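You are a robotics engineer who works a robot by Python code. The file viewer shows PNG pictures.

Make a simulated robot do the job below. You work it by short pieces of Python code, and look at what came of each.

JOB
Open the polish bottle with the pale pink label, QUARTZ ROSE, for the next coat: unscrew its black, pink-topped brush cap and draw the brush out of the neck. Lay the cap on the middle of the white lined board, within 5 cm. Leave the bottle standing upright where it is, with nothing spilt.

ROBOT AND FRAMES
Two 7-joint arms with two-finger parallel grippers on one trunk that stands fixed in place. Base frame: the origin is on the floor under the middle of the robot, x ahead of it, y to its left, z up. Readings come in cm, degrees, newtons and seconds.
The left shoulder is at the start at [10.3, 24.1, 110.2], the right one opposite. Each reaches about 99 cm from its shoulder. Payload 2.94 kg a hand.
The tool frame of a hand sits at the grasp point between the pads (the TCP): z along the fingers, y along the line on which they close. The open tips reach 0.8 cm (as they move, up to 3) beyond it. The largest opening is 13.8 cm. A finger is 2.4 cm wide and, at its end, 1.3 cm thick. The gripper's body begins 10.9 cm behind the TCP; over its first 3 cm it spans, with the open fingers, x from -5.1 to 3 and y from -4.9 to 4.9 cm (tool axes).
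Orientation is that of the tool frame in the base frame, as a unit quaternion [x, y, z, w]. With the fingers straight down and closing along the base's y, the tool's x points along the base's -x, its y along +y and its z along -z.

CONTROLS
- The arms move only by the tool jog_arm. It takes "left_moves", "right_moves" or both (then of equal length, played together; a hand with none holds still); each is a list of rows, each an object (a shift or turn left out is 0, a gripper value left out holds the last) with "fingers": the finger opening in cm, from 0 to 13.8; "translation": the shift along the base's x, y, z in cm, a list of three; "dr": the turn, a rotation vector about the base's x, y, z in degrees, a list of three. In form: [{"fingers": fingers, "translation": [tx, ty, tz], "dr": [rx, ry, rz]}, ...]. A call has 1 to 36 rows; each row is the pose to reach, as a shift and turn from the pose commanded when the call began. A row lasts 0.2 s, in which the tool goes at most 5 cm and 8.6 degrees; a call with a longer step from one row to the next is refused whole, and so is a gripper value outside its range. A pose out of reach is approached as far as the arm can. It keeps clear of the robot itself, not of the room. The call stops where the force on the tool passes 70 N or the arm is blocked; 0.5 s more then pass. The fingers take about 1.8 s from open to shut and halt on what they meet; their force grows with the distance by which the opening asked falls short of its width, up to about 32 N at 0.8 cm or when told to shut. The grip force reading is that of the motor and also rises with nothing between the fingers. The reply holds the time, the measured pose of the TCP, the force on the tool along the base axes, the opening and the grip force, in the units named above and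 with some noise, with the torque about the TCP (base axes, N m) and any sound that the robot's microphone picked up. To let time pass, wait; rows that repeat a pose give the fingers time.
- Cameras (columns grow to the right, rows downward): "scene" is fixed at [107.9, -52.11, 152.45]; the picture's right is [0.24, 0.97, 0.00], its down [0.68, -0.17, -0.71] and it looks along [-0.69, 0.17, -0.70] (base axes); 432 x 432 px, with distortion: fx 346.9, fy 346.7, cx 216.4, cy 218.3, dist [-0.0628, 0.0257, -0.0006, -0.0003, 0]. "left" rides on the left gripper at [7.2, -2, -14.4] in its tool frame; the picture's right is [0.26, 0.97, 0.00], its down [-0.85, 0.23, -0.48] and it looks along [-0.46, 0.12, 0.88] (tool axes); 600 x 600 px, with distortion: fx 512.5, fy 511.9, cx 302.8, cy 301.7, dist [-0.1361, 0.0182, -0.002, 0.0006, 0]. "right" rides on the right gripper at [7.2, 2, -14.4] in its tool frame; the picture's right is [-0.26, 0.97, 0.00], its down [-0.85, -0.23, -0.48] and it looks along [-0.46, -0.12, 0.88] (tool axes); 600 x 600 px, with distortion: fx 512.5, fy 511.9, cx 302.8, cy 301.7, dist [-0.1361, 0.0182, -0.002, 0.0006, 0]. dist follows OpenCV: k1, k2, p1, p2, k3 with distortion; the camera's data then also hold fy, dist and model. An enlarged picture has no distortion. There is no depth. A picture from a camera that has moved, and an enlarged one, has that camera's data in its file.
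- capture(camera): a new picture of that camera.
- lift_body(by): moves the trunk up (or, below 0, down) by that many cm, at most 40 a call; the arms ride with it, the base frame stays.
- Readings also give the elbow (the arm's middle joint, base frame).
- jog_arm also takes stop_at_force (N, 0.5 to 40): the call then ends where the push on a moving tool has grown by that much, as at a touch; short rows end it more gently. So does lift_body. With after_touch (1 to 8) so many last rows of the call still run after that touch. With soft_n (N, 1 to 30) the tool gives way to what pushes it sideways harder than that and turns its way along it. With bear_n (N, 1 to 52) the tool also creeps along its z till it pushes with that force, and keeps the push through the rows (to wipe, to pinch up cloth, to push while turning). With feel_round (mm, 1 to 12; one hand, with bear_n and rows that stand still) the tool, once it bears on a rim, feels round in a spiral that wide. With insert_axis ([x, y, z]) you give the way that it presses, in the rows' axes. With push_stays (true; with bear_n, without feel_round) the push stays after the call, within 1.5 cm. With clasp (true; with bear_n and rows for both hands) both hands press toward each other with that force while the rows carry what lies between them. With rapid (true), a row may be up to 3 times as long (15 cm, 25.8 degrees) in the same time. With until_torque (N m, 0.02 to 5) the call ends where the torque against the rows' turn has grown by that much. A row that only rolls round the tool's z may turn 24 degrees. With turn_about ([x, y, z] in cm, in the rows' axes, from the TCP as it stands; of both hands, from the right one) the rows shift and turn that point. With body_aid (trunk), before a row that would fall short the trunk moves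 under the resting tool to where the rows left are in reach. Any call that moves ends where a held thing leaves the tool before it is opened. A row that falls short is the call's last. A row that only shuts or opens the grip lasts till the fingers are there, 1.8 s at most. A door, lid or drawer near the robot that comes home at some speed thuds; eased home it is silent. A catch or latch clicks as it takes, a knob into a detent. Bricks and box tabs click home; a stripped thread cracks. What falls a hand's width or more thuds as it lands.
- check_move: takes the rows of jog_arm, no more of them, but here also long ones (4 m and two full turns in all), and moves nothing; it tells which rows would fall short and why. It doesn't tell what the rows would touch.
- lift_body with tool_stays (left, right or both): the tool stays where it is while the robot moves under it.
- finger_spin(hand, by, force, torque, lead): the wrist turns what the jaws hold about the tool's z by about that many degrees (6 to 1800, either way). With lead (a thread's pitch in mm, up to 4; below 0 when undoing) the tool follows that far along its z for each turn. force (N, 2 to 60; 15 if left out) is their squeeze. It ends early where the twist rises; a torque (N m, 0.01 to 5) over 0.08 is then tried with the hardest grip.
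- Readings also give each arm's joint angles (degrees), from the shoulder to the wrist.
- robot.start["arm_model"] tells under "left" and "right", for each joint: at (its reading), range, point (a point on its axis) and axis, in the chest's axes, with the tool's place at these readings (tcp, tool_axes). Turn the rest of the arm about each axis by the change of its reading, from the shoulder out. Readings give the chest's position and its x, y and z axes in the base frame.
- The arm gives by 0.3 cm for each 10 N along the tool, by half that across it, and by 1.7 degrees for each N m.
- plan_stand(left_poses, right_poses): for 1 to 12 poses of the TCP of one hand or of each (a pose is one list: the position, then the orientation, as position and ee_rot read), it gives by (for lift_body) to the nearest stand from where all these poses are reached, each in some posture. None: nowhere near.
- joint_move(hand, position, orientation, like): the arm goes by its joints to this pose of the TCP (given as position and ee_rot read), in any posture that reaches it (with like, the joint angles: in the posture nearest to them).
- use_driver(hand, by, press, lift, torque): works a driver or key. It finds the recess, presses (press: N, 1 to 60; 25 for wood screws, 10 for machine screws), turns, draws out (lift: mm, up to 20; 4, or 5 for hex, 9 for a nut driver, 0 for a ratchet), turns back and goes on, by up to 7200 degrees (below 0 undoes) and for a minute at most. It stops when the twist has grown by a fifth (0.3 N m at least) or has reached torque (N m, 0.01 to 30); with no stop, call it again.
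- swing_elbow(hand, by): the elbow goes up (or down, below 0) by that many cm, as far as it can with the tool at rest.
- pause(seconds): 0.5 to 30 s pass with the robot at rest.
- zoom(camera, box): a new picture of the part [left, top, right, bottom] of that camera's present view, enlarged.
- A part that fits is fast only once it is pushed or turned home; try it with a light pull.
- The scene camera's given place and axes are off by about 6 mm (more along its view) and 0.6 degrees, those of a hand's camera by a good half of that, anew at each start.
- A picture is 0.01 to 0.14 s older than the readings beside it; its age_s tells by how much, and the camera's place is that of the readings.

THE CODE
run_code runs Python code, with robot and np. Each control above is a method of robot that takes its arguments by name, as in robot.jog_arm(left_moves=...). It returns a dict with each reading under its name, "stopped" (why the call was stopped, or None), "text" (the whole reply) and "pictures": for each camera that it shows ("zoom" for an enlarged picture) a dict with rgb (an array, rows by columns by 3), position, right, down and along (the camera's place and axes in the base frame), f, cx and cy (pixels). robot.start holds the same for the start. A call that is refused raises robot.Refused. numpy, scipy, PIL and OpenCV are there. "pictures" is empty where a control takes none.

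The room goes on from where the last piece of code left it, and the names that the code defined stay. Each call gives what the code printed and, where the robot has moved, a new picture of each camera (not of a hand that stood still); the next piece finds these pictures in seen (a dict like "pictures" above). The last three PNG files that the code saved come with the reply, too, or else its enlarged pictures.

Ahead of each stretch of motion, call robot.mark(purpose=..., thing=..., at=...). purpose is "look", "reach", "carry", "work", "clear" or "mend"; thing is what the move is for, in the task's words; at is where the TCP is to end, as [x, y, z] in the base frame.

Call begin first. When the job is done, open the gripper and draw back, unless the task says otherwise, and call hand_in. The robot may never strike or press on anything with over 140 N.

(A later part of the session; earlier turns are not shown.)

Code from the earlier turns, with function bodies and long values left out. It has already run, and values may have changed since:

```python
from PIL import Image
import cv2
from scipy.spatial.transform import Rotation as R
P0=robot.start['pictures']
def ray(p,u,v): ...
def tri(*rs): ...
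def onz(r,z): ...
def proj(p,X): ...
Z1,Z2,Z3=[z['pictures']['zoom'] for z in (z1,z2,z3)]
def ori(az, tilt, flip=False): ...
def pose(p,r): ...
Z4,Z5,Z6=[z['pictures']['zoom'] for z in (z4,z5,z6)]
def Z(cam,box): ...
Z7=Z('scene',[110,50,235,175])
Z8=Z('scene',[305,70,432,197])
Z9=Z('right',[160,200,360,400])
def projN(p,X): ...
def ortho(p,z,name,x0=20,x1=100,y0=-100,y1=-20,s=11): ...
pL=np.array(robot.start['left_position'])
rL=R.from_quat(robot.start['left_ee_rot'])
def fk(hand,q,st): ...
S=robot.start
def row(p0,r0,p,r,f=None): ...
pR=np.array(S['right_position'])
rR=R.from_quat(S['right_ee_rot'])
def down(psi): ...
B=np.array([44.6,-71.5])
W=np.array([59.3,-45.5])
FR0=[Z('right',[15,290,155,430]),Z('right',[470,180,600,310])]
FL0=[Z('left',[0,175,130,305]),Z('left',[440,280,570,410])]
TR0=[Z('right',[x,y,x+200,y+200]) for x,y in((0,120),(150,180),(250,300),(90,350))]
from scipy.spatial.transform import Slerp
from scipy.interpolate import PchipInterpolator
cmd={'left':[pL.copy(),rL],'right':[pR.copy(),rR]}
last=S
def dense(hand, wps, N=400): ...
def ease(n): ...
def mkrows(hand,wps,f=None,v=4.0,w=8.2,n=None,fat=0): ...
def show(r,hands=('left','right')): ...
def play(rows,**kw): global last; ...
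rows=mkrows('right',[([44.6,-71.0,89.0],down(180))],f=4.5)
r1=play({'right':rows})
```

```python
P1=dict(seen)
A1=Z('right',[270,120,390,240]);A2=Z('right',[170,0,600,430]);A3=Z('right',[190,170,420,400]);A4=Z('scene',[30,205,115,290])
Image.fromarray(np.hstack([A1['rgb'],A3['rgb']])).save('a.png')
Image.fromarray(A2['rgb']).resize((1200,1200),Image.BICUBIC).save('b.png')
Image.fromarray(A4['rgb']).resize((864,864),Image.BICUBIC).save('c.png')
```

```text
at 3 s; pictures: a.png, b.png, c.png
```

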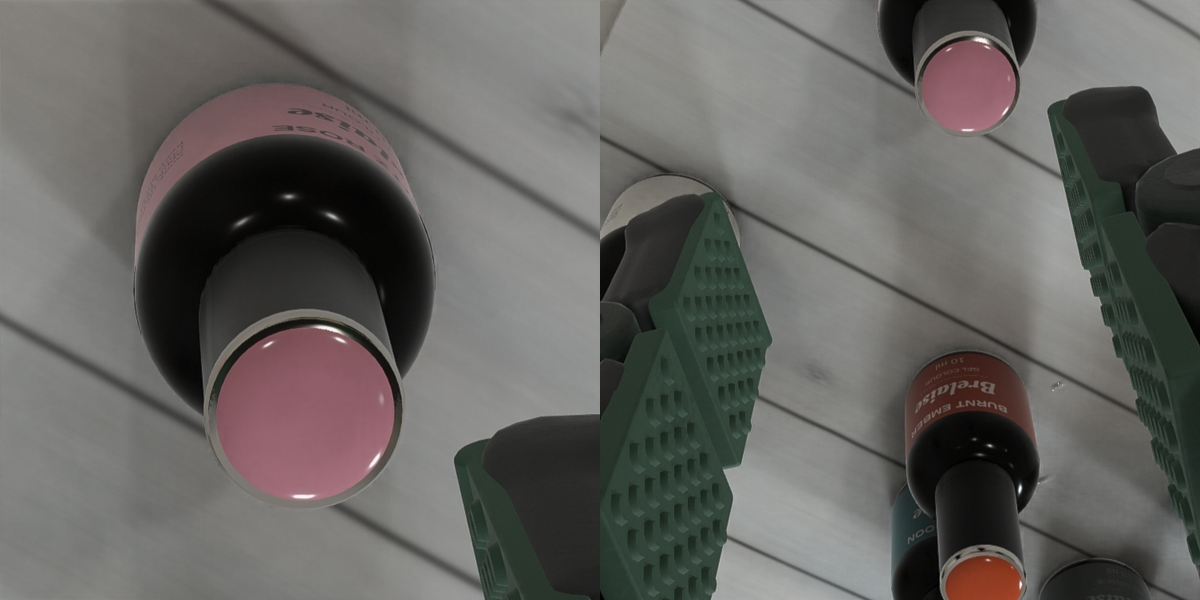

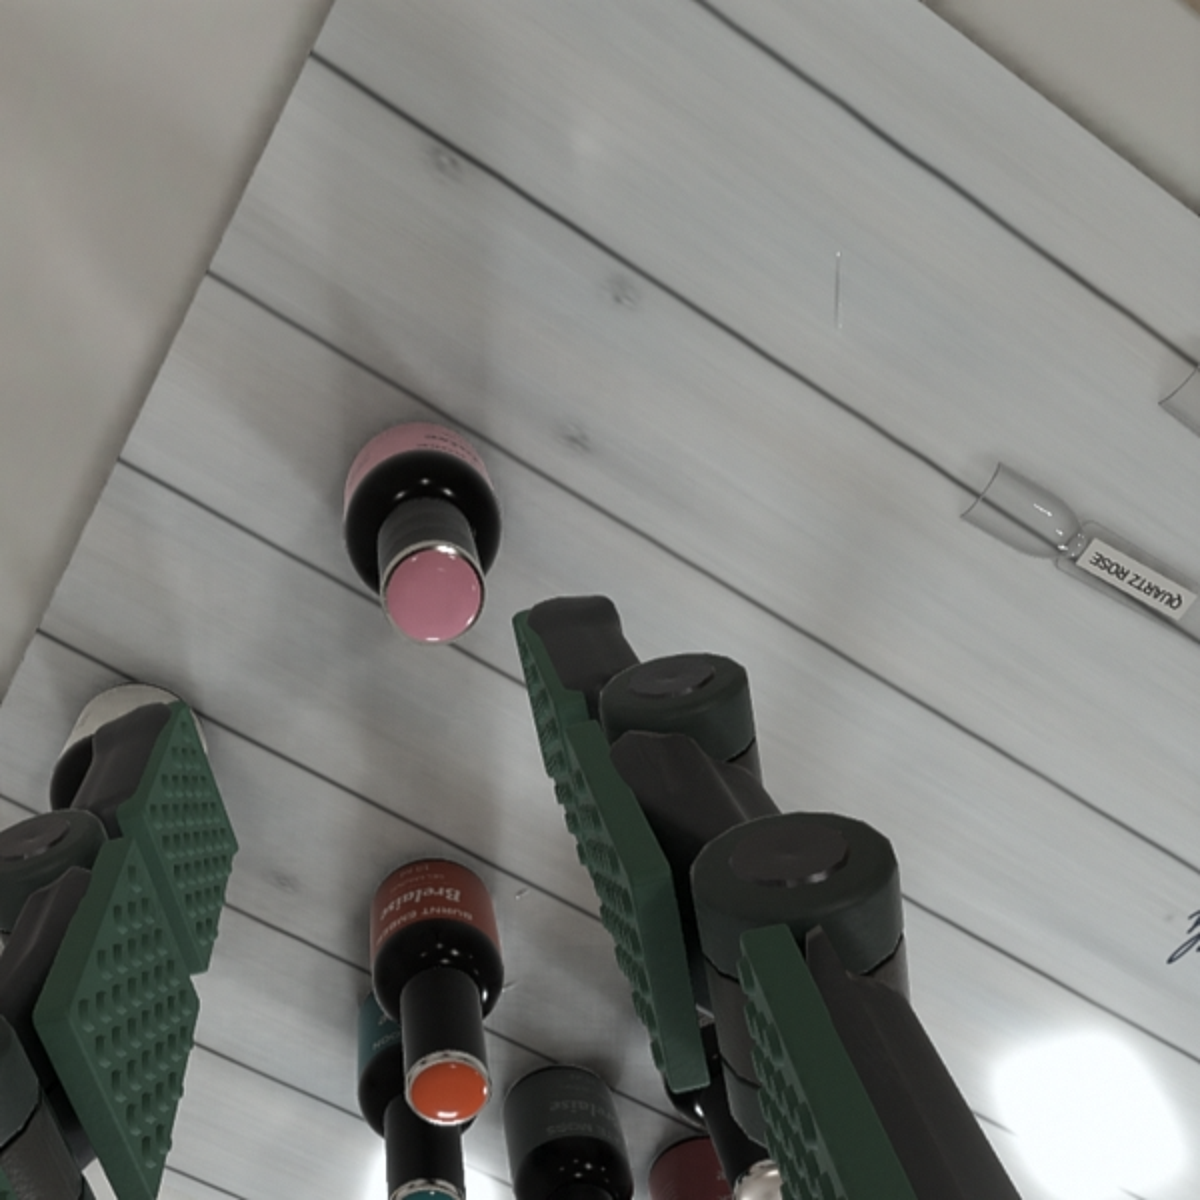

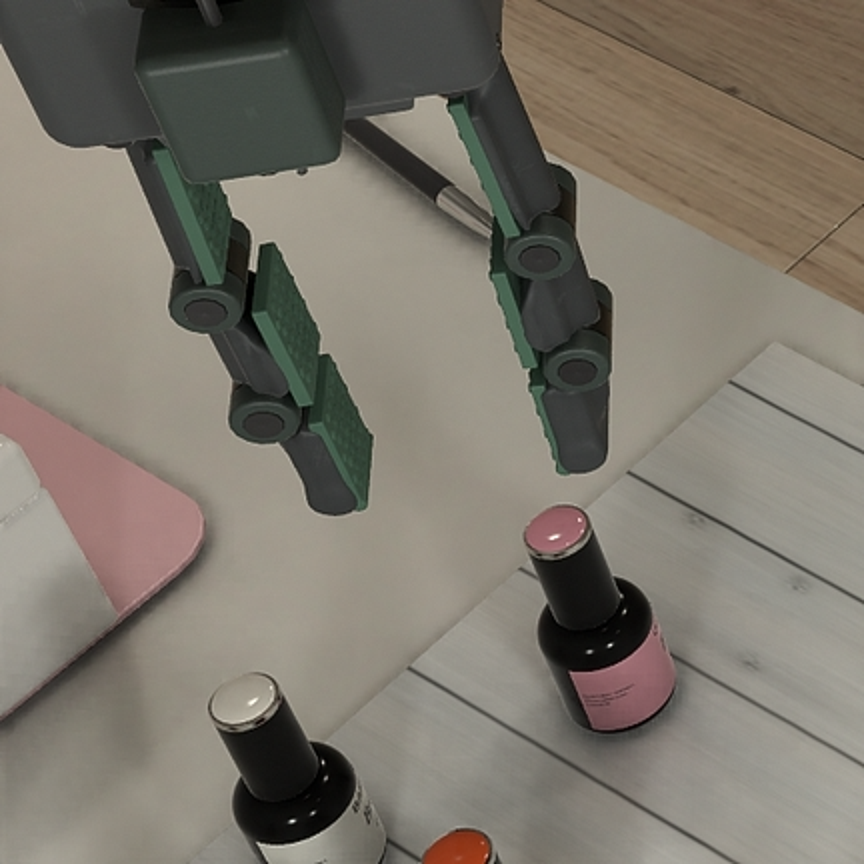

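```python
from scipy.optimize import least_squares
def tag(p,cam,st=None):
    p['cam']=cam;return p
for p in (P0['scene'],Z1,Z3,Z4,Z6,Z7,Z8,A4,P1['scene']):tag(p,'scene')
for p in [P0['right'],Z2,Z5,Z9,A1,A2,A3,P1['right']]+FR0+TR0:tag(p,'right')
for p in [P0['left']]+FL0:tag(p,'left')
def h(u,v):return ((u+.5)/2-.5,(v+.5)/2-.5)
OBS={ # name: (kind, [(pic,u,v)])
'pink':('top',[(Z2,143,350),(A1,305,413),(Z4,188,145),(A4,*h(557,528)),(FR0[0],64,138)]),
'red':('top',[(TR0[3],207,377),(P1['right'],458,503),(Z1,291,289)]),
'grey':('top',[(TR0[3],77,330),(P1['right'],395,478),(Z1,242,258)]),
'silver':('top',[(TR0[3],159,255),(Z1,302,215)]),
'orange':('top',[(A2,*h(448,1092)),(Z1,220,181)]),
'teal':('top',[(P1['right'],329,441),(Z1,201,220)]),
'white':('top',[(A4,*h(243,697))]),
'A':('brd',[(TR0[0],133,90),(A4,*h(775,342))]),
'L1':('brd',[(TR0[0],114,148),(A4,*h(730,381))]),
'L2':('brd',[(TR0[0],79,264),(A2,*h(313,53)),(A4,*h(628,472))]),
'L3':('brd',[(TR0[0],46,371),(A2,*h(208,271)),(A4,*h(520,568))]),
'L4':('brd',[(TR0[0],15,469),(A2,*h(119,459)),(A4,*h(409,667))]),
'K1':('brd',[(TR0[0],170,317),(A2,*h(445,162)),(A4,*h(695,520))]),
'K2':('brd',[(TR0[0],295,381),(A2,*h(621,291)),(A4,*h(797,585))]),
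'K3':('brd',[(TR0[0],291,459),(A2,*h(575,436)),(A4,*h(752,661))]),
'S1':('brd',[(TR0[0],415,357),(A2,*h(838,252))]),
'S2':('brd',[(TR0[0],424,396),(A2,*h(839,328))]),
'Q1':('free',[(TR0[1],179,339),(A2,*h(1094,538))]),
'Q2':('free',[(TR0[1],255,389),(A2,*h(1183,620))]),
'B':('brd',[(Z5,570,314),(Z6,217,128)]),
'C':('brd',[(Z5,400,505),(Z3,276,429)]),
'D':('brd',[(Z1,25,276),(P1['right'],105,372)]),
}
def tp(st,hand):return np.array(st[hand+'_position'],float),R.from_quat(st[hand+'_ee_rot'])
# finger tip corners: pic, state, hand, sx, sy, ztip index, u, v
FO=[(FR0[0],S,'right',1,-1,0,358,64),(FR0[0],S,'right',-1,-1,0,480,292),(FR0[1],S,'right',1,1,0,224,95),(FR0[1],S,'right',-1,1,0,243,392),
(A3,r1,'right',1,-1,1,120,194),(A3,r1,'right',-1,-1,1,172,340),(A3,r1,'right',1,1,1,448,108),
(A4,r1,'right',-1,-1,1,*h(366,508)),(A4,r1,'right',1,-1,1,*h(373,436)),(A4,r1,'right',-1,1,1,*h(558,472)),
(FL0[0],S,'left',1,-1,0,445,118),(FL0[0],S,'left',-1,-1,0,426,392),(FL0[1],S,'left',1,1,0,217,71),(FL0[1],S,'left',-1,1,0,101,304)]
MOUNT={}
for hd in('left','right'):
    p,r=tp(S,hd);c=P0[hd]
    MOUNT[hd]=(r.inv().apply(c['position']-p),r.inv()*R.from_matrix(np.c_[c['right'],c['down'],c['along']]))
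    print(hd,MOUNT[hd][0])
def toolof(p):
    Rc=R.from_matrix(np.c_[p['right'],p['down'],p['along']]);m=MOUNT[p['cam']];r=Rc*m[1].inv()
    return p['position']-r.apply(m[0]),r
def corr(p,c):
    M=np.c_[p['right'],p['down'],p['along']];M2=M@R.from_rotvec(c[3:],degrees=True).as_matrix()
    q=dict(p);q['position']=p['position']+M@c[:3];q['right'],q['down'],q['along']=M2.T;return q
def solve():
    global CAL,PT,G
    names=list(OBS)
    x0=[np.zeros(18),[75,82,1.15,0.8,2.9,0,2.9,2.9]]
    for n in names:
        k,o=OBS[n];x0.append(onz(ray(*o[0]),82 if k=='top' else 75))
    x0=np.concatenate(x0)
    def res(x):
        cal={'scene':x[:6],'right':x[6:12],'left':x[12:18]};g=x[18:26];out=[]
        out+=list(x[:6]/[.4,.4,.7,.4,.4,.4])+list(x[6:18]/np.tile([.22,.22,.35,.22,.22,.22],2))
        out+=[(g[2]-1.15)/.08,(g[3]-.8)/.12,(g[4]-2.9)/.25,g[5]/.06,(g[6]-2.9)/.25,(g[7]-2.9)/.25]
        def e(p,X,u,v,sg):
            q=corr(p,cal[p['cam']]);d=np.linalg.norm(X-q['position'])
            return list((proj(q,X)-[u,v])/np.hypot(1.2,sg*p['f']/d))
        for i,n in enumerate(names):
            X=x[26+3*i:29+3*i];k,o=OBS[n]
            if k=='top':out.append((X[2]-g[1])/.03)
            if k=='brd':out.append((X[2]-g[0])/.02)
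            for p,u,v in o:out+=e(p,X,u,v,.05)
        for p,st,hd,sx,sy,zi,u,v in FO:
            t,r=toolof(p) if p['cam']==hd else tp(st,hd)
            X=t+r.apply([sx*g[2],sy*(st[hd+'_finger_gap']/2+g[5]),g[[3,4,6,7][zi]]]);out+=e(p,X,u,v,.05 if p['cam']==hd else .08)
        return np.array(out)
    s=least_squares(res,x0,loss='soft_l1',f_scale=2);x=s.x
    sd=np.sqrt(np.diag(np.linalg.inv(s.jac.T@s.jac)))
    CAL={'scene':x[:6],'right':x[6:12],'left':x[12:18]};G=x[18:26];PT={n:x[26+3*i:29+3*i] for i,n in enumerate(names)}
    print(CAL,G,sd[18:29],'rms',np.sqrt(np.mean(s.fun**2)),'max',abs(s.fun).max());print(s.fun[-2*len(FO):])
solve()
for n in PT:print(n,PT[n])
print('middle',sum(PT[k] for k in 'ABCD')/4)
def C(p,cam=None):return corr(p,CAL[cam or p['cam']])
```

```text
left [  7.23  -1.88 -14.43]
right [  7.06   1.97 -14.47]
{'scene': array([ 0.23, -0.11,  0.79,  0.41,  1.06, -0.19]), 'right': array([-0.12, -0.12,  0.75,  0.38, -0.12,  0.51]), 'left': array([ 0.23,  0.15, -0.51, -0.04,  0.07,  0.  ])} [75.06 82.16  1.17  0.79  2.88 -0.02  2.9   2.9 ] [0.13 0.13 0.02 0.1  0.12 0.03 0.25 0.25 0.04 0.04 0.13] rms 0.5940406133495024 max 2.658395093874664
[ 0.26  0.95  0.01  0.17 -0.08 -1.56  0.59 -1.38  0.03  0.22  0.61  0.68
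 -0.9  -0.03  0.01 -0.13 -0.43  0.54 -0.97  0.89  0.03  0.15 -0.18 -0.1
  0.26  0.19  0.11 -0.1 ]
pink [ 43.86 -69.69  82.16]
red [ 64.01 -66.73  82.15]
grey [ 60.68 -70.09  82.15]
silver [ 58.25 -65.94  82.16]
orange [ 53.76 -71.83  82.16]
teal [ 56.8  -73.01  82.15]
white [ 47.62 -77.17  82.16]
A [ 31.41 -65.23  75.06]
L1 [ 32.76 -66.63  75.06]
L2 [ 35.68 -69.55  75.06]
L3 [ 38.62 -72.53  75.06]
L4 [ 41.5  -75.45  75.06]
K1 [ 38.03 -67.66  75.06]
K2 [ 41.14 -64.84  75.06]
K3 [ 43.63 -66.22  75.06]
S1 [ 41.5  -60.67  75.06]
S2 [ 42.85 -60.87  75.06]
Q1 [ 48.55 -56.06  75.26]
Q2 [ 50.85 -54.29  75.4 ]
B [ 65.18 -31.73  75.06]
C [ 87.52 -54.06  75.06]
D [ 53.56 -87.71  75.05]
middle [ 59.42 -59.68  75.06]
at 3 s; pictures: none, as the robot has not moved
```

```python
p,r=tp(r1,'right')
for q in (A1,A3,P1['right']):print(r.inv().apply(q['position']-p),toolof(q)[0])
c=robot.capture(camera='right');print(c['text'])
def circ(im,p,cen,rad,col=(0,255,0),ax=None):
    a=np.linspace(0,2*np.pi,40);P=np.c_[rad*np.cos(a),rad*np.sin(a),0*a]
    if ax is not None:P=ax.apply(P)
    for X in P+np.array(cen):
        u,v=proj(p,X);cv2.circle(im,(int(round(u)),int(round(v))),1,col,-1)
ims=[]
for q in (Z2,A1):
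    im=q['rgb'].copy();b=PT['pink']
    for z,rad in((75.2,1.55),(77.9,1.55),(79.0,.92),(82.1,.85)):circ(im,C(q),[b[0],b[1],z],rad)
    ims.append(im)
im=Z4['rgb'].copy()
for z,rad in((75.2,1.55),(77.9,1.55),(79.0,.92),(82.1,.85)):circ(im,C(Z4),[b[0],b[1],z],rad)
ims.append(cv2.resize(im,(600,600)))
Image.fromarray(np.hstack(ims)).save('a.png')
```

```text
[  7.23   2.   -14.59] [ 44.31 -70.92  89.09]
[  7.23   2.   -14.59] [ 44.31 -70.92  89.09]
[  7.23   2.   -14.59] [ 44.31 -70.92  89.09]
taken
at 3 s; pictures: a.png
```

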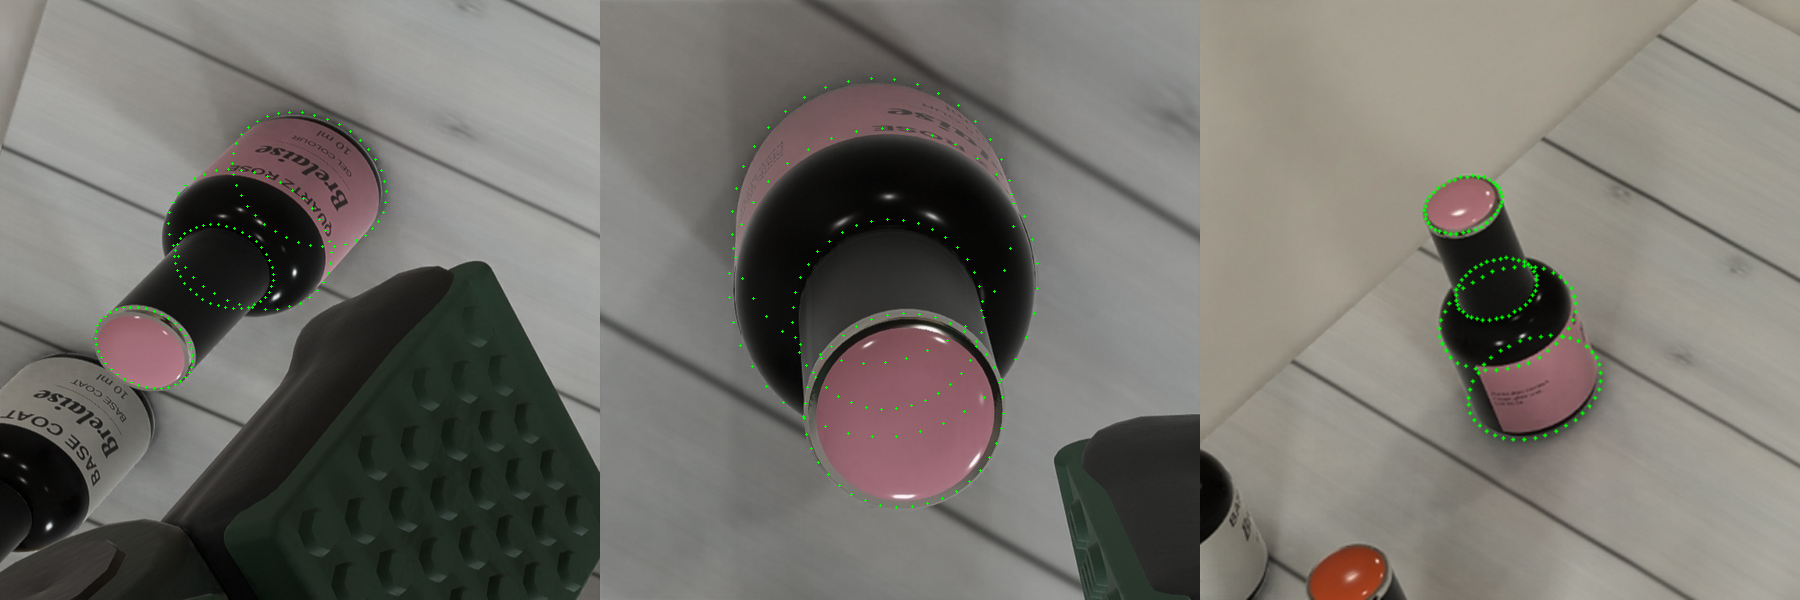

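```python
print(MOUNT['right'][1].as_matrix().T.round(4).tolist(),MOUNT['left'][1].as_matrix().T.round(4).tolist())
MOUNT['right']=(np.array([7.2,2,-14.4]),MOUNT['right'][1]);MOUNT['left']=(np.array([7.2,-2,-14.4]),MOUNT['left'][1])
solve()
t,r=toolof(A1);print('tool by cam',t,'reading',r1['right_position'],'cmd',cmd['right'][0],'fk',fk('right',r1['right_joint angles'],r1)[0])
print(PT['pink'],'offset',PT['pink']-t, 'start tool by cam',toolof(P0['right'])[0],pR)
print((r*down(180).inv()).as_rotvec(degrees=True))
```

```text
[[-0.2621, 0.965, 0.0016], [-0.8495, -0.2299, -0.4749], [-0.4579, -0.1258, 0.88]] [[0.2613, 0.9653, -0.0012], [-0.8487, 0.2291, -0.4767], [-0.4599, 0.1256, 0.879]]
{'scene': array([ 0.31, -0.13,  0.71,  0.37,  1.03, -0.14]), 'right': array([-0.11,  0.02,  0.74,  0.38, -0.12,  0.51]), 'left': array([ 0.35,  0.16, -0.54, -0.04,  0.1 ,  0.  ])} [75.14 82.24  1.17  0.81  2.91 -0.01  2.9   2.9 ] [0.13 0.12 0.02 0.1  0.12 0.03 0.25 0.25 0.04 0.04 0.12] rms 0.58551165081349 max 2.5743756341241375
[ 0.27  1.06  0.02  0.27 -0.2  -1.44  0.47 -1.26 -0.09  0.27  0.48  0.71
 -0.87 -0.03  0.31 -0.22 -0.14  0.44 -0.56  0.74  0.05  0.13 -0.18 -0.08
  0.29  0.19  0.12 -0.1 ]
tool by cam [ 44.46 -70.94  89.16] reading [44.47, -71.01, 88.97] cmd [ 44.6 -71.   89. ] fk [ 44.55 -70.96  88.9 ]
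[ 43.98 -69.7   82.25] offset [-0.48  1.25 -6.91] start tool by cam [ 37.01 -43.48 104.27] [ 36.87 -43.45 104.2 ]
[-0.05 -0.17  0.16]
at 3 s; pictures: none, as the robot has not moved
```

```python
B=np.array([44.05,-69.73]);ZG=82.9
rows=mkrows('right',[([B[0]+.05,B[1]-.1,86.0],down(180)),([*B,ZG],down(180))],f=3.2,v=1.6)
r2=play({'right':rows})
A5=tag(Z('right',[220,170,420,370]),'right');A6=tag(Z('scene',[52,222,122,292]),'scene')
Image.fromarray(np.hstack([A5['rgb'],cv2.resize(A6['rgb'],(600,600),interpolation=cv2.INTER_CUBIC)])).save('a.png')
t,r=toolof(A5);print(t,proj(C(A5),PT['pink']),proj(C(A5),t+r.apply([0,0,.8])))
```

```text
t 5.0 stopped None chest [5.83, -0.03, 108.31]
left [56.85, -3.02, 104.8] [-0.001, 1.0, 0.001, -0.001] F [-0.1, 0.6, 0.6] T [-0.03, 0.0, 0.02] gap 13.79 grip 0.1 q [101.5, 31.8, -47.7, 97.0, 100.0, -115.2, 90.1]
right [44.12, -69.67, 83.03] [0.0, 1.0, -0.001, 0.0] F [-0.4, 0.3, 0.5] T [0.01, -0.03, 0.02] gap 3.2 grip 0.1 q [37.0, 113.4, -50.4, 98.6, 110.7, -66.4, -0.5]
right joints allow a turn about the tool's z of : [170.0, -170.0]
[ 44.07 -69.73  83.21] [259.72 328.41] [259.33 342.92]
at 5 s; pictures: scene, right, a.png
```

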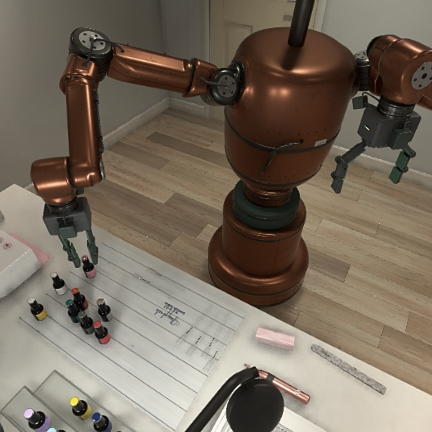

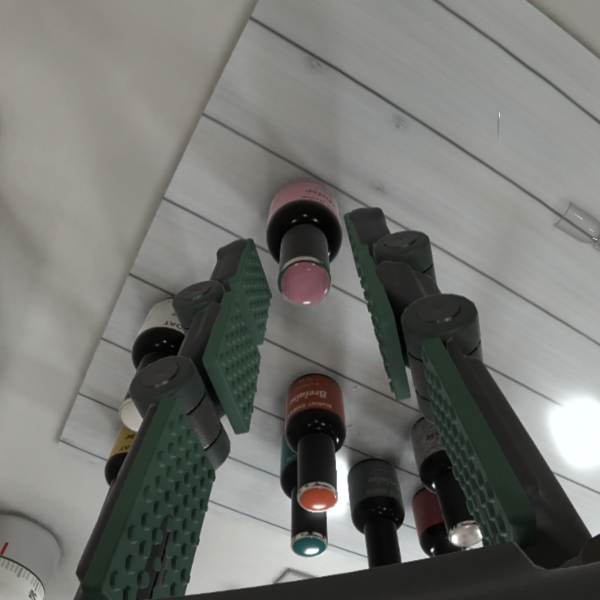

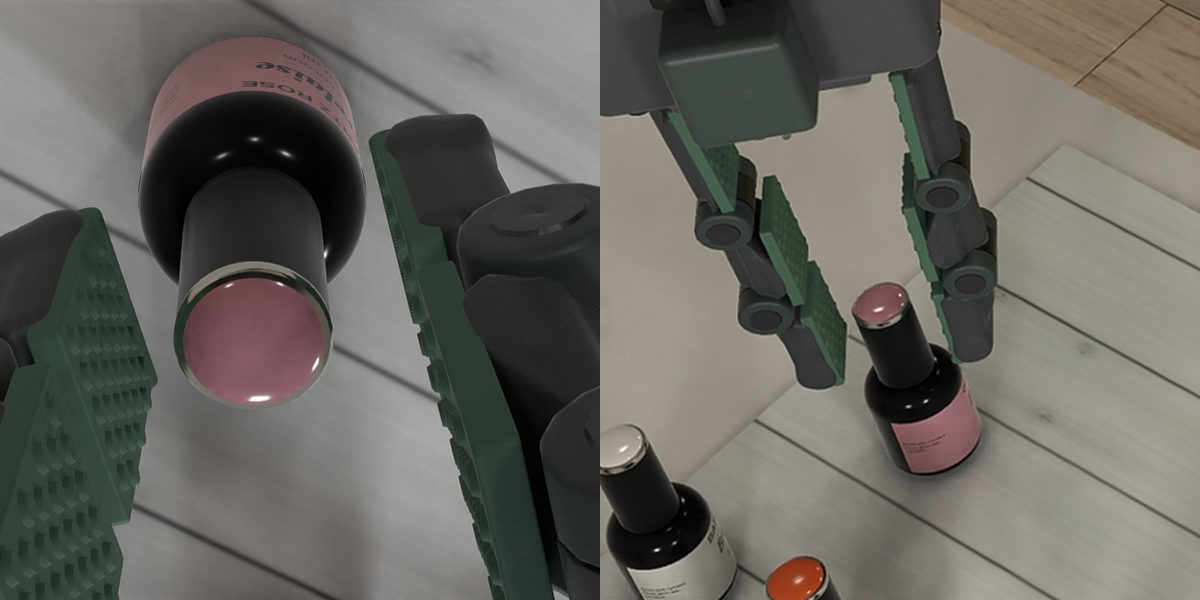

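```python
r3=play({'right':[{'fingers':1.0}]})
for nm,p,u,v in (('practice end',TR0[2],250,66),('quartz end',TR0[2],158,101),('ember end',TR0[2],440,180),('ember mid',TR0[2],370,243),('ember nail',TR0[2],209,398),('quartz nail a',TR0[1],87,325),('quartz nail b',TR0[1],96,293)):
    print(nm,onz(ray(C(p),u,v),75.2))
W=np.array([59.3,-45.8]);rH=ori(-65,65,True);zH=rH.apply([0,0,1]);pH=np.array([*W,77.0])-1.7*zH
Lw=[(pH-12*zH+[0,0,1.5],ori(-60,58,True)),(pH-5.5*zH,rH)]
Lr=mkrows('left',Lw,f=5.5);print(len(Lr),pH)
Rw=[([B[0]+.3,B[1]+.5,ZG+2.5],down(180)),([*(B+W)/2,ZG+4],down(193)),([*(W-[.4,.6]),ZG+2.5],down(205)),([*W,ZG+.8],down(205))]
Rr=mkrows('right',Rw,n=len(Lr))
print(robot.check_move(left_moves=Lr+[row(*cmd['left'],pH,rH)],right_moves=Rr+[row(*cmd['right'],[*W,ZG],down(205))])['text'])
print(np.array([m['translation'] for m in Rr]))
A7=tag(Z('right',[220,170,420,370]),'right')
```

```text
t 6.2 stopped None chest [5.83, -0.05, 108.31]
left [56.85, -3.02, 104.81] [-0.001, 1.0, 0.001, -0.001] F [0.3, 0.2, 0.9] T [-0.01, -0.01, 0.02] gap 13.79 grip 0.0 q [101.5, 31.8, -47.7, 97.0, 100.0, -115.2, 90.1]
right [44.03, -69.77, 82.81] [0.0, 1.0, -0.001, 0.001] F [-0.3, 0.0, 0.6] T [-0.01, 0.01, 0.03] gap 1.69 grip 23.1 q [37.0, 113.4, -50.5, 98.5, 110.8, -66.3, -0.6]
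left_mean force : [-0.04, 0.07, -0.06]
right_mean force : [0.38, 0.04, 0.17]
right joints allow a turn about the tool's z of : [170.0, -170.0]
practice end [ 55.12 -45.43  75.2 ]
quartz end [ 55.62 -48.77  75.2 ]
ember end [ 61.38 -40.15  75.2 ]
ember mid [ 63.4  -43.06  75.2 ]
ember nail [ 68.92 -50.46  75.2 ]
quartz nail a [ 47.5  -58.76  75.2 ]
quartz nail b [ 46.53 -58.06  75.2 ]
15 [ 58.65 -44.4   77.72]
every row is in reach
[[ 0.04  0.07  0.73]
 [ 0.2   0.33  2.16]
 [ 1.19  1.92  3.11]
 [ 2.55  4.05  3.51]
 [ 3.93  6.2   3.75]
 [ 5.31  8.35  3.9 ]
 [ 6.7  10.51  3.98]
 [ 8.08 12.67  4.  ]
 [ 9.45 14.84  3.93]
 [10.82 17.    3.8 ]
 [12.18 19.16  3.57]
 [13.54 21.3   3.2 ]
 [14.69 23.08  2.63]
 [15.13 23.76  1.5 ]
 [15.25 23.93  0.8 ]]
at 6 s; pictures: scene, right, 140_zoom.png
```

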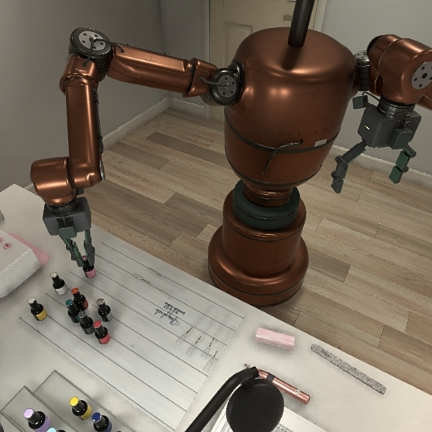

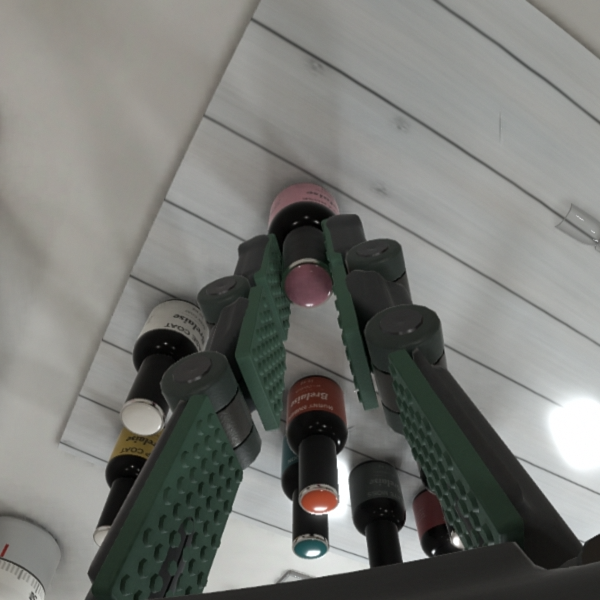

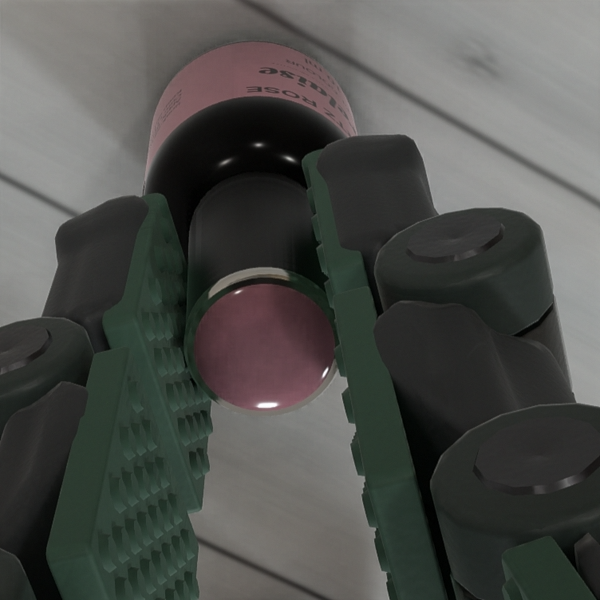

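```python
Lr=mkrows('left',Lw,f=5.5,n=18);Rr=mkrows('right',Rw,n=18)
robot.mark(purpose='carry',thing='QUARTZ ROSE bottle, to where the left hand can hold it',at=[*map(float,W),ZG])
r4=play({'left':Lr,'right':Rr})
A8=tag(Z('right',[220,170,420,370]),'right');A9=tag(Z('left',[130,60,480,410]),'left');A10=tag(Z('scene',[140,255,250,365]),'scene')
Image.fromarray(np.hstack([A8['rgb'],A9['rgb'],cv2.resize(A10['rgb'],(600,600),interpolation=cv2.INTER_CUBIC)])).save('a.png')
print(cmd['left'][0],cmd['right'][0])
```

```text
t 8.4 stopped stopped in row 8 (right hand): the held thing left the tool; the commanded pose is now the measured one chest [5.91, -0.06, 108.42]
left [54.61, -17.48, 96.23] [0.213, 0.948, -0.118, 0.204] F [0.1, -0.1, -0.1] T [0.0, -0.02, 0.05] gap 5.5 grip 0.0 q [99.4, 27.6, -64.8, 114.9, 71.2, -85.0, 82.7]
right [49.47, -61.3, 86.77] [-0.084, 0.996, 0.002, -0.001] F [-0.6, 0.4, 0.1] T [0.0, 0.01, 0.02] gap 0.95 grip 0.1 q [43.2, 107.7, -42.0, 104.8, 105.1, -77.7, 5.0]
left joints allow a turn about the tool's z of : [260.0, -100.0]
right joints allow a turn about the tool's z of : [160.0, -170.0]
stopped in row 8 (right hand) : the held thing left the tool; the commanded pose is now the measured one
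[ 54.61 -17.48  96.23] [ 49.47 -61.3   86.77]
at 8 s; pictures: scene, right, left, a.png
```

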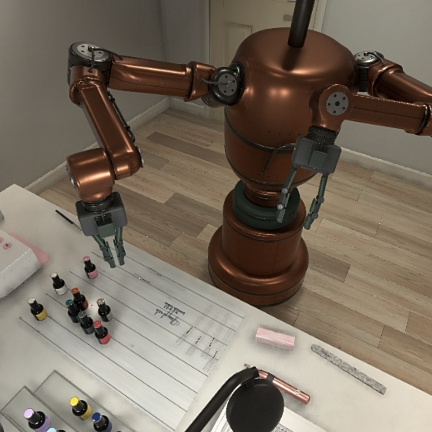

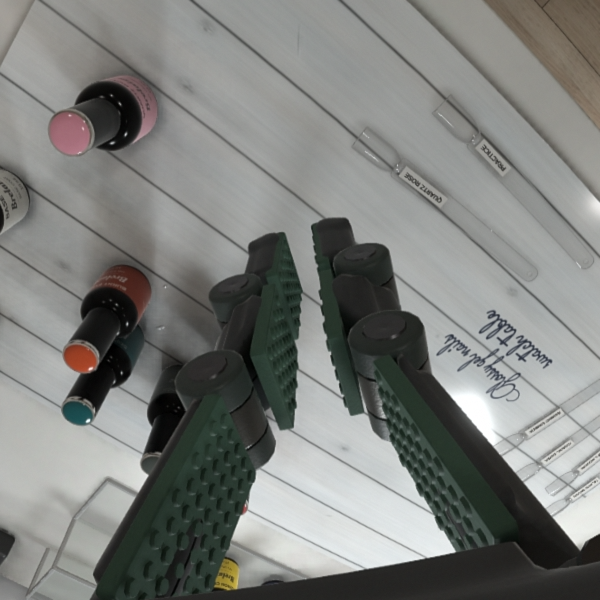

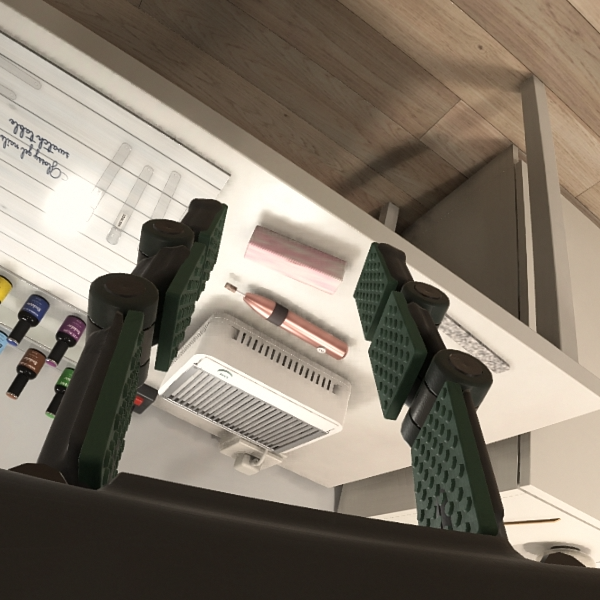

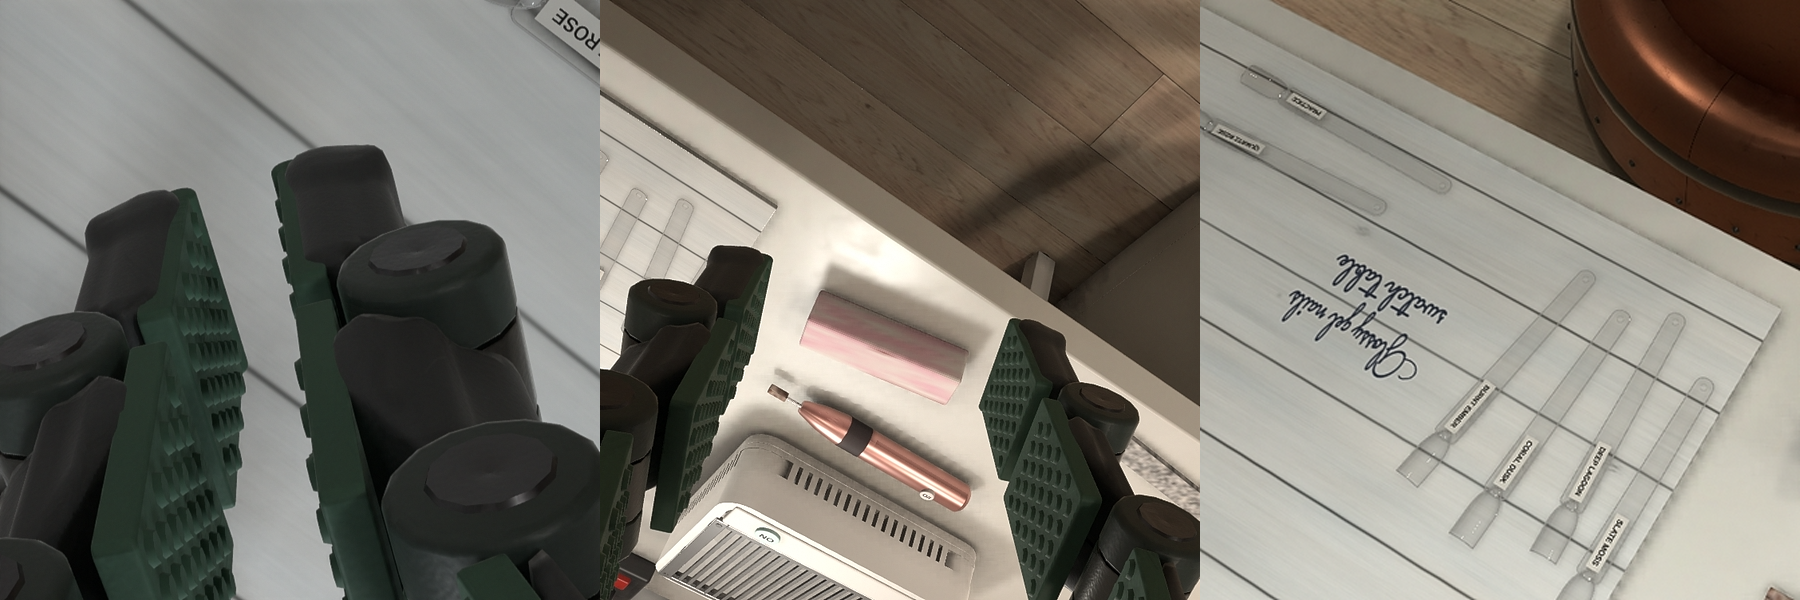

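```python
print(r4['text']);print(Rr[:3])
P4=dict(seen)
A11=tag(Z('right',[25,45,185,205]),'right');A12=tag(Z('scene',[62,240,114,292]),'scene');A13=tag(Z('scene',[75,205,150,280]),'scene')
ims=[]
for q in (A11,A12):
    im=q['rgb'].copy();b=PT['pink']
    for z,rad in((75.25,1.53),(82.2,.85)):circ(im,C(q),[b[0],b[1],z],rad)
    ims.append(cv2.resize(im,(600,600),interpolation=cv2.INTER_CUBIC))
ims.append(cv2.resize(A13['rgb'],(600,600),interpolation=cv2.INTER_CUBIC))
Image.fromarray(np.hstack(ims)).save('a.png')
Image.fromarray(np.hstack([cv2.resize(A5['rgb'],(900,900)),cv2.resize(A7['rgb'],(900,900))])).save('b.png')
```

```text
clock: 8.4
left_position: [54.61, -17.48, 96.23]
left_ee_rot: [0.213, 0.948, -0.118, 0.204]
left_ft_force: [0.1, -0.1, -0.1]
left_torque: [0.0, -0.02, 0.05]
left_finger_gap: 5.5
left_grasp_force: 0.0
left_joint angles: [99.4, 27.6, -64.8, 114.9, 71.2, -85.0, 82.7]
left_elbow: [47.73, 25.36, 112.24]
right_position: [49.47, -61.3, 86.77]
right_ee_rot: [-0.084, 0.996, 0.002, -0.001]
right_ft_force: [-0.6, 0.4, 0.1]
right_torque: [0.0, 0.01, 0.02]
right_finger_gap: 0.95
right_grasp_force: 0.1
right_joint angles: [43.2, 107.7, -42.0, 104.8, 105.1, -77.7, 5.0]
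right_elbow: [14.02, -60.42, 118.81]
left joints allow a turn about the tool's z of: [260.0, -100.0]
right joints allow a turn about the tool's z of: [160.0, -170.0]
trunk travel left (down, up): [-25.3, 48.1]
chest position: [5.91, -0.06, 108.42]
chest axes: [[0.9867, 0.0001, -0.1624], [0.0, 1.0, 0.0006], [0.1624, -0.0006, 0.9867]]
stopped in row 8 (right hand): the held thing left the tool; the commanded pose is now the measured one
[{'translation': [0.03293492211106752, 0.057829633722064955, 0.5863463553784527], 'dr': [0.0, 0.0, 0.0]}, {'translation': [0.1379719056809492, 0.23299647031464588, 1.7483016144699661], 'dr': [0.0, 0.0, 0.0]}, {'translation': [0.7478865003180388, 1.2203541030530687, 2.8882440567521996], 'dr': [0.0, 0.0, 1.664043668145549]}]
at 8 s; pictures: a.png, b.png
```

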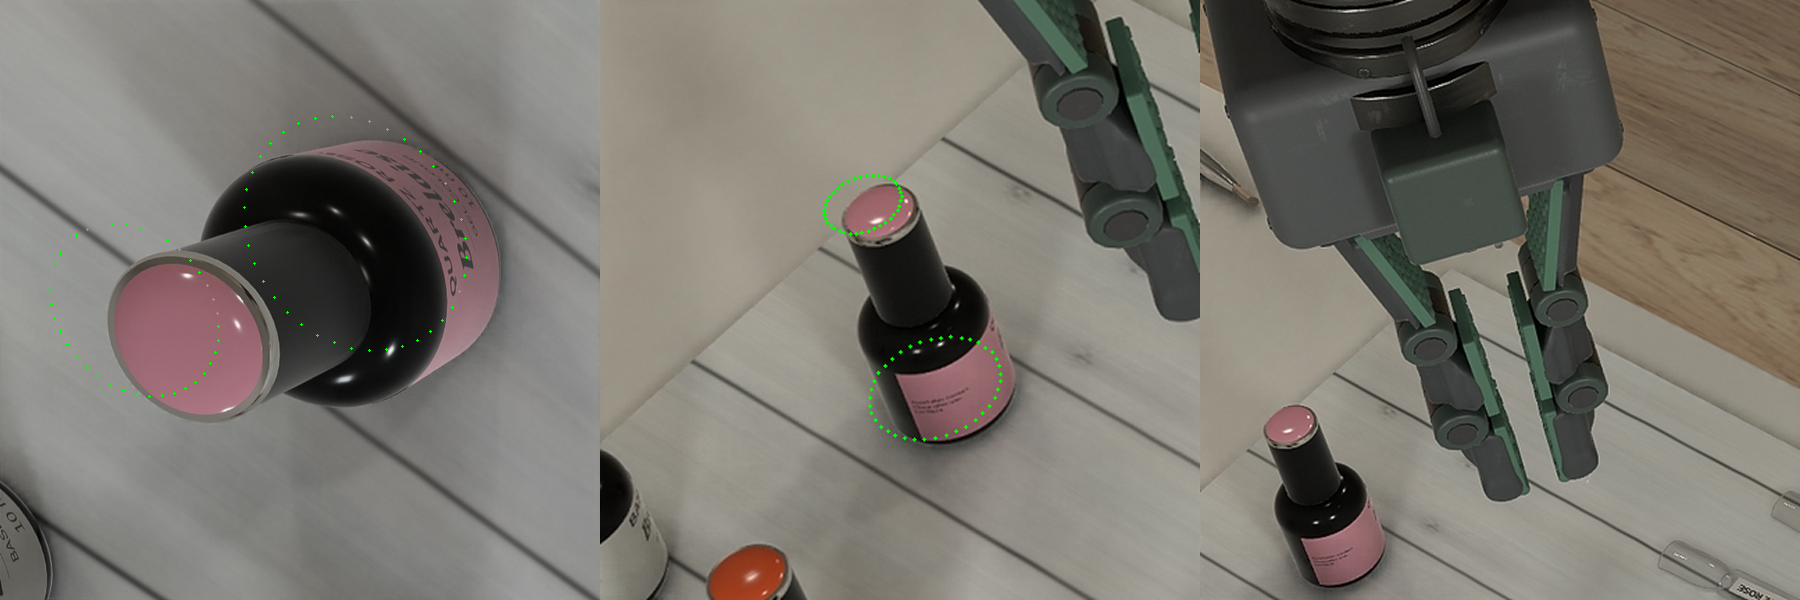

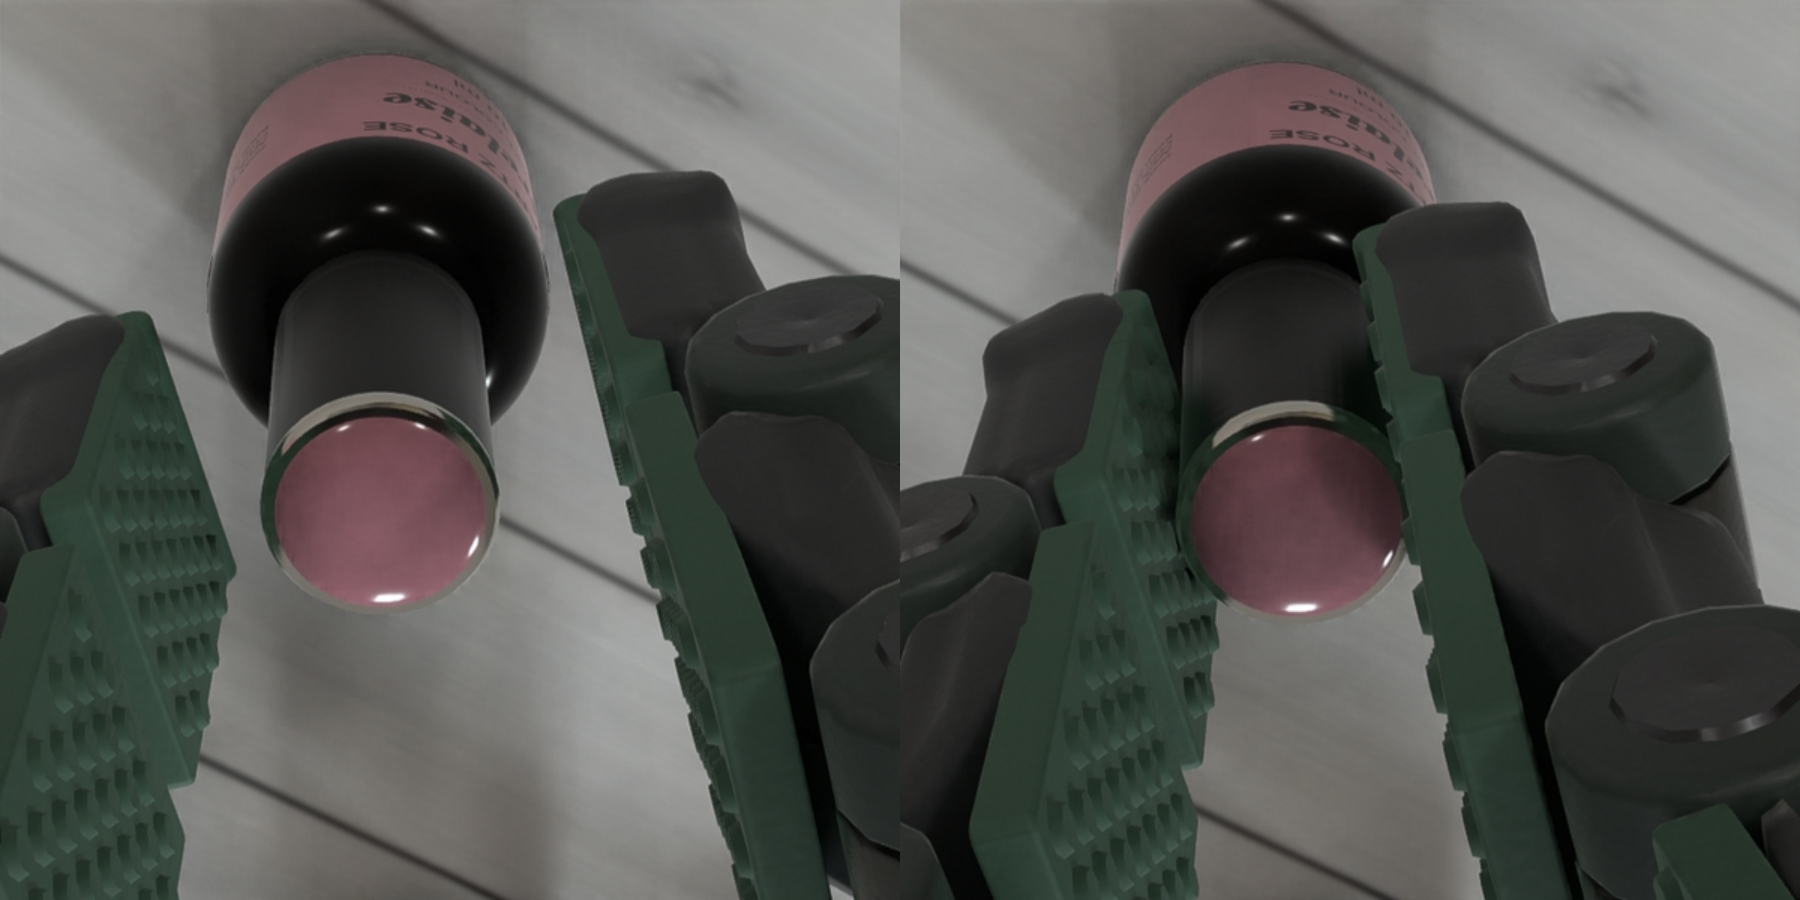

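```python
X,e=tri(ray(C(A11),186,339),ray(C(A12),281*.72,211*.72));print(X,e,onz(ray(C(A11),186,339),82.25),onz(ray(C(A12),281*.72,211*.72),82.25),PT['pink'])
B0=B.copy()
d=(onz(ray(C(A11),186,339),82.25)+onz(ray(C(A12),281*.72,211*.72),82.25))/2-PT['pink']
B1=np.array([44.02,-69.73])+d[:2];print(B1)
assert np.linalg.norm(d[:2])<1
ZG=82.4
robot.mark(purpose='mend',thing='brush cap of the QUARTZ ROSE bottle',at=[*map(float,B1),ZG])
rows=mkrows('right',[([B1[0]+.6,B1[1]+.9,86.6],down(182)),([*B1,85.4],down(180)),([*B1,ZG],down(180))],f=3.4,v=1.6)
r5=play({'right':rows})
A14=tag(Z('right',[220,170,420,370]),'right');A15=tag(Z('scene',[52,222,122,292]),'scene')
Image.fromarray(np.hstack([A14['rgb'],cv2.resize(A15['rgb'],(600,600),interpolation=cv2.INTER_CUBIC)])).save('a.png')
t,r=toolof(A14);print(t,proj(C(A14),t+r.apply([0,0,t[2]-82.25])))
```

```text
[ 44.3  -69.27  82.2 ] [0.01, 0.01] [ 44.3  -69.23  82.25] [ 44.34 -69.27  82.25] [ 43.98 -69.7   82.25]
[ 44.36 -69.28]
t 11.0 stopped None chest [5.9, -0.04, 108.42]
left [54.62, -17.45, 96.25] [0.213, 0.948, -0.118, 0.204] F [-0.5, -0.7, 0.0] T [0.0, -0.03, 0.03] gap 5.5 grip 0.1 q [99.4, 27.6, -64.8, 114.8, 71.2, -85.1, 82.7]
right [44.36, -69.21, 82.33] [0.001, 1.0, 0.0, 0.0] F [0.2, 0.4, -0.1] T [-0.02, 0.01, 0.02] gap 3.43 grip 0.1 q [35.8, 113.1, -49.4, 99.2, 110.3, -65.7, 0.7]
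right joints allow a turn about the tool's z of : [170.0, -170.0]
[ 44.34 -69.18  82.54] [259.63 364.26]
at 11 s; pictures: scene, right, a.png
```

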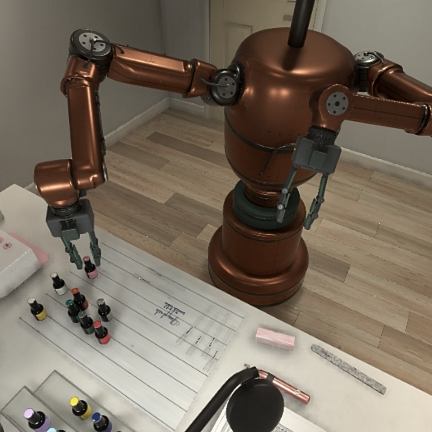

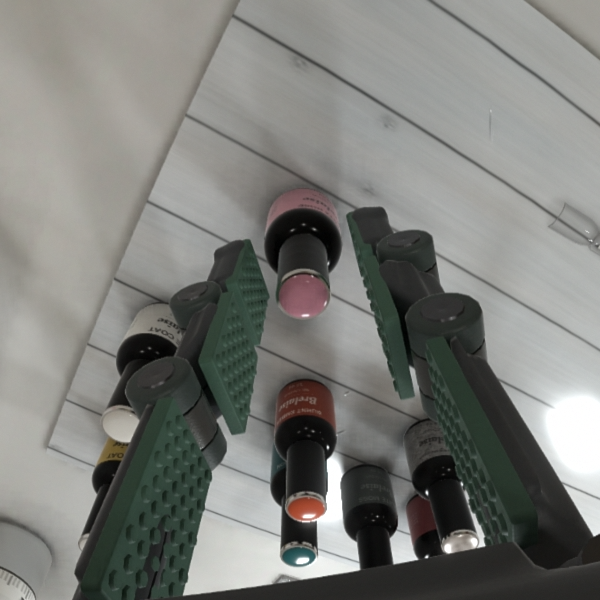

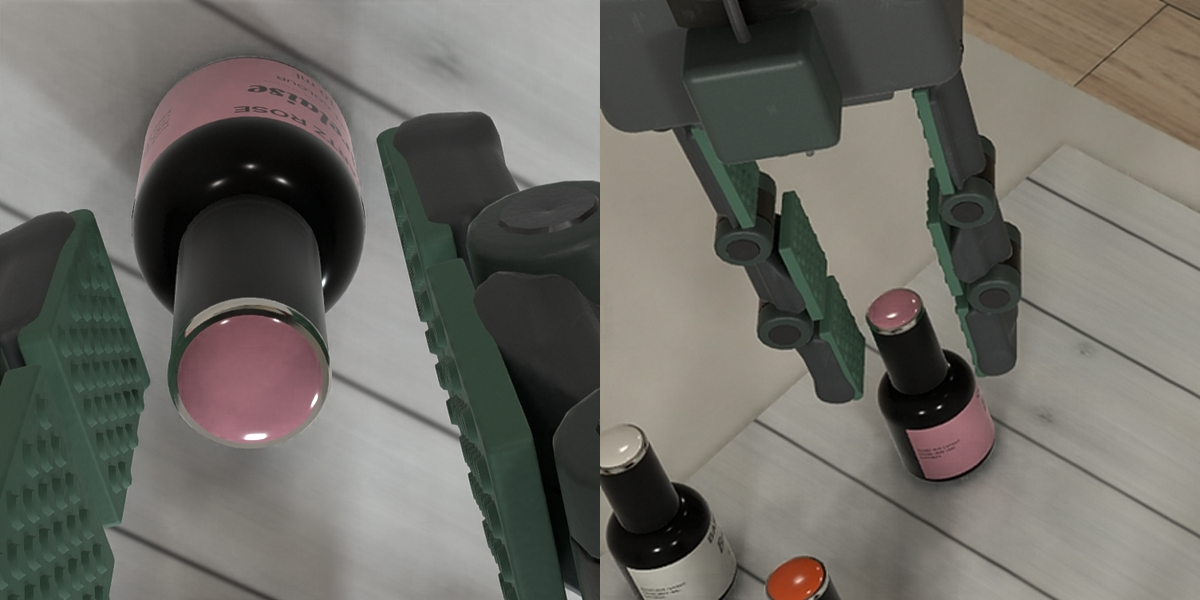

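```python
r6=play({'right':[{'fingers':0}]})
A16=tag(Z('right',[220,170,420,370]),'right')
robot.mark(purpose='carry',thing='QUARTZ ROSE bottle, to where the left hand can hold it',at=[*map(float,W),ZG])
r7=play({'right':[{'fingers':0,'translation':[0,0,z]} for z in(.2,.5,.8)]})
A17=tag(Z('right',[220,170,420,370]),'right');A18=tag(Z('scene',[52,222,122,292]),'scene')
Image.fromarray(np.hstack([A16['rgb'],A17['rgb'],cv2.resize(A18['rgb'],(600,600),interpolation=cv2.INTER_CUBIC)])).save('a.png')
```

```text
t 11.9 stopped None chest [5.9, -0.05, 108.41]
left [54.62, -17.46, 96.24] [0.213, 0.948, -0.118, 0.204] F [0.1, 0.2, 0.4] T [0.02, 0.01, 0.02] gap 5.5 grip 0.0 q [99.4, 27.6, -64.8, 114.8, 71.2, -85.1, 82.7]
right [44.42, -69.17, 82.36] [0.001, 1.0, 0.0, 0.0] F [-0.3, -0.8, 0.5] T [0.03, 0.02, -0.02] gap 1.69 grip 31.6 q [35.9, 113.0, -49.3, 99.2, 110.3, -65.9, 0.8]
left_mean force : [0.01, 0.28, -0.04]
right_mean force : [0.05, 0.11, -0.1]
right joints allow a turn about the tool's z of : [170.0, -170.0]
t 12.9 stopped None chest [5.9, -0.04, 108.42]
left [54.62, -17.45, 96.25] [0.213, 0.948, -0.118, 0.204] F [-0.3, -0.1, 0.0] T [-0.02, 0.02, 0.01] gap 5.5 grip 0.2 q [99.4, 27.6, -64.8, 114.8, 71.2, -85.1, 82.7]
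right [44.31, -69.13, 83.13] [0.001, 1.0, 0.0, 0.0] F [-0.3, -0.6, -1.0] T [0.02, -0.01, 0.03] gap 1.69 grip 32.4 q [36.2, 113.5, -48.9, 99.0, 110.8, -66.7, 0.5]
right joints allow a turn about the tool's z of : [170.0, -170.0]
at 13 s; pictures: scene, right, a.png
```

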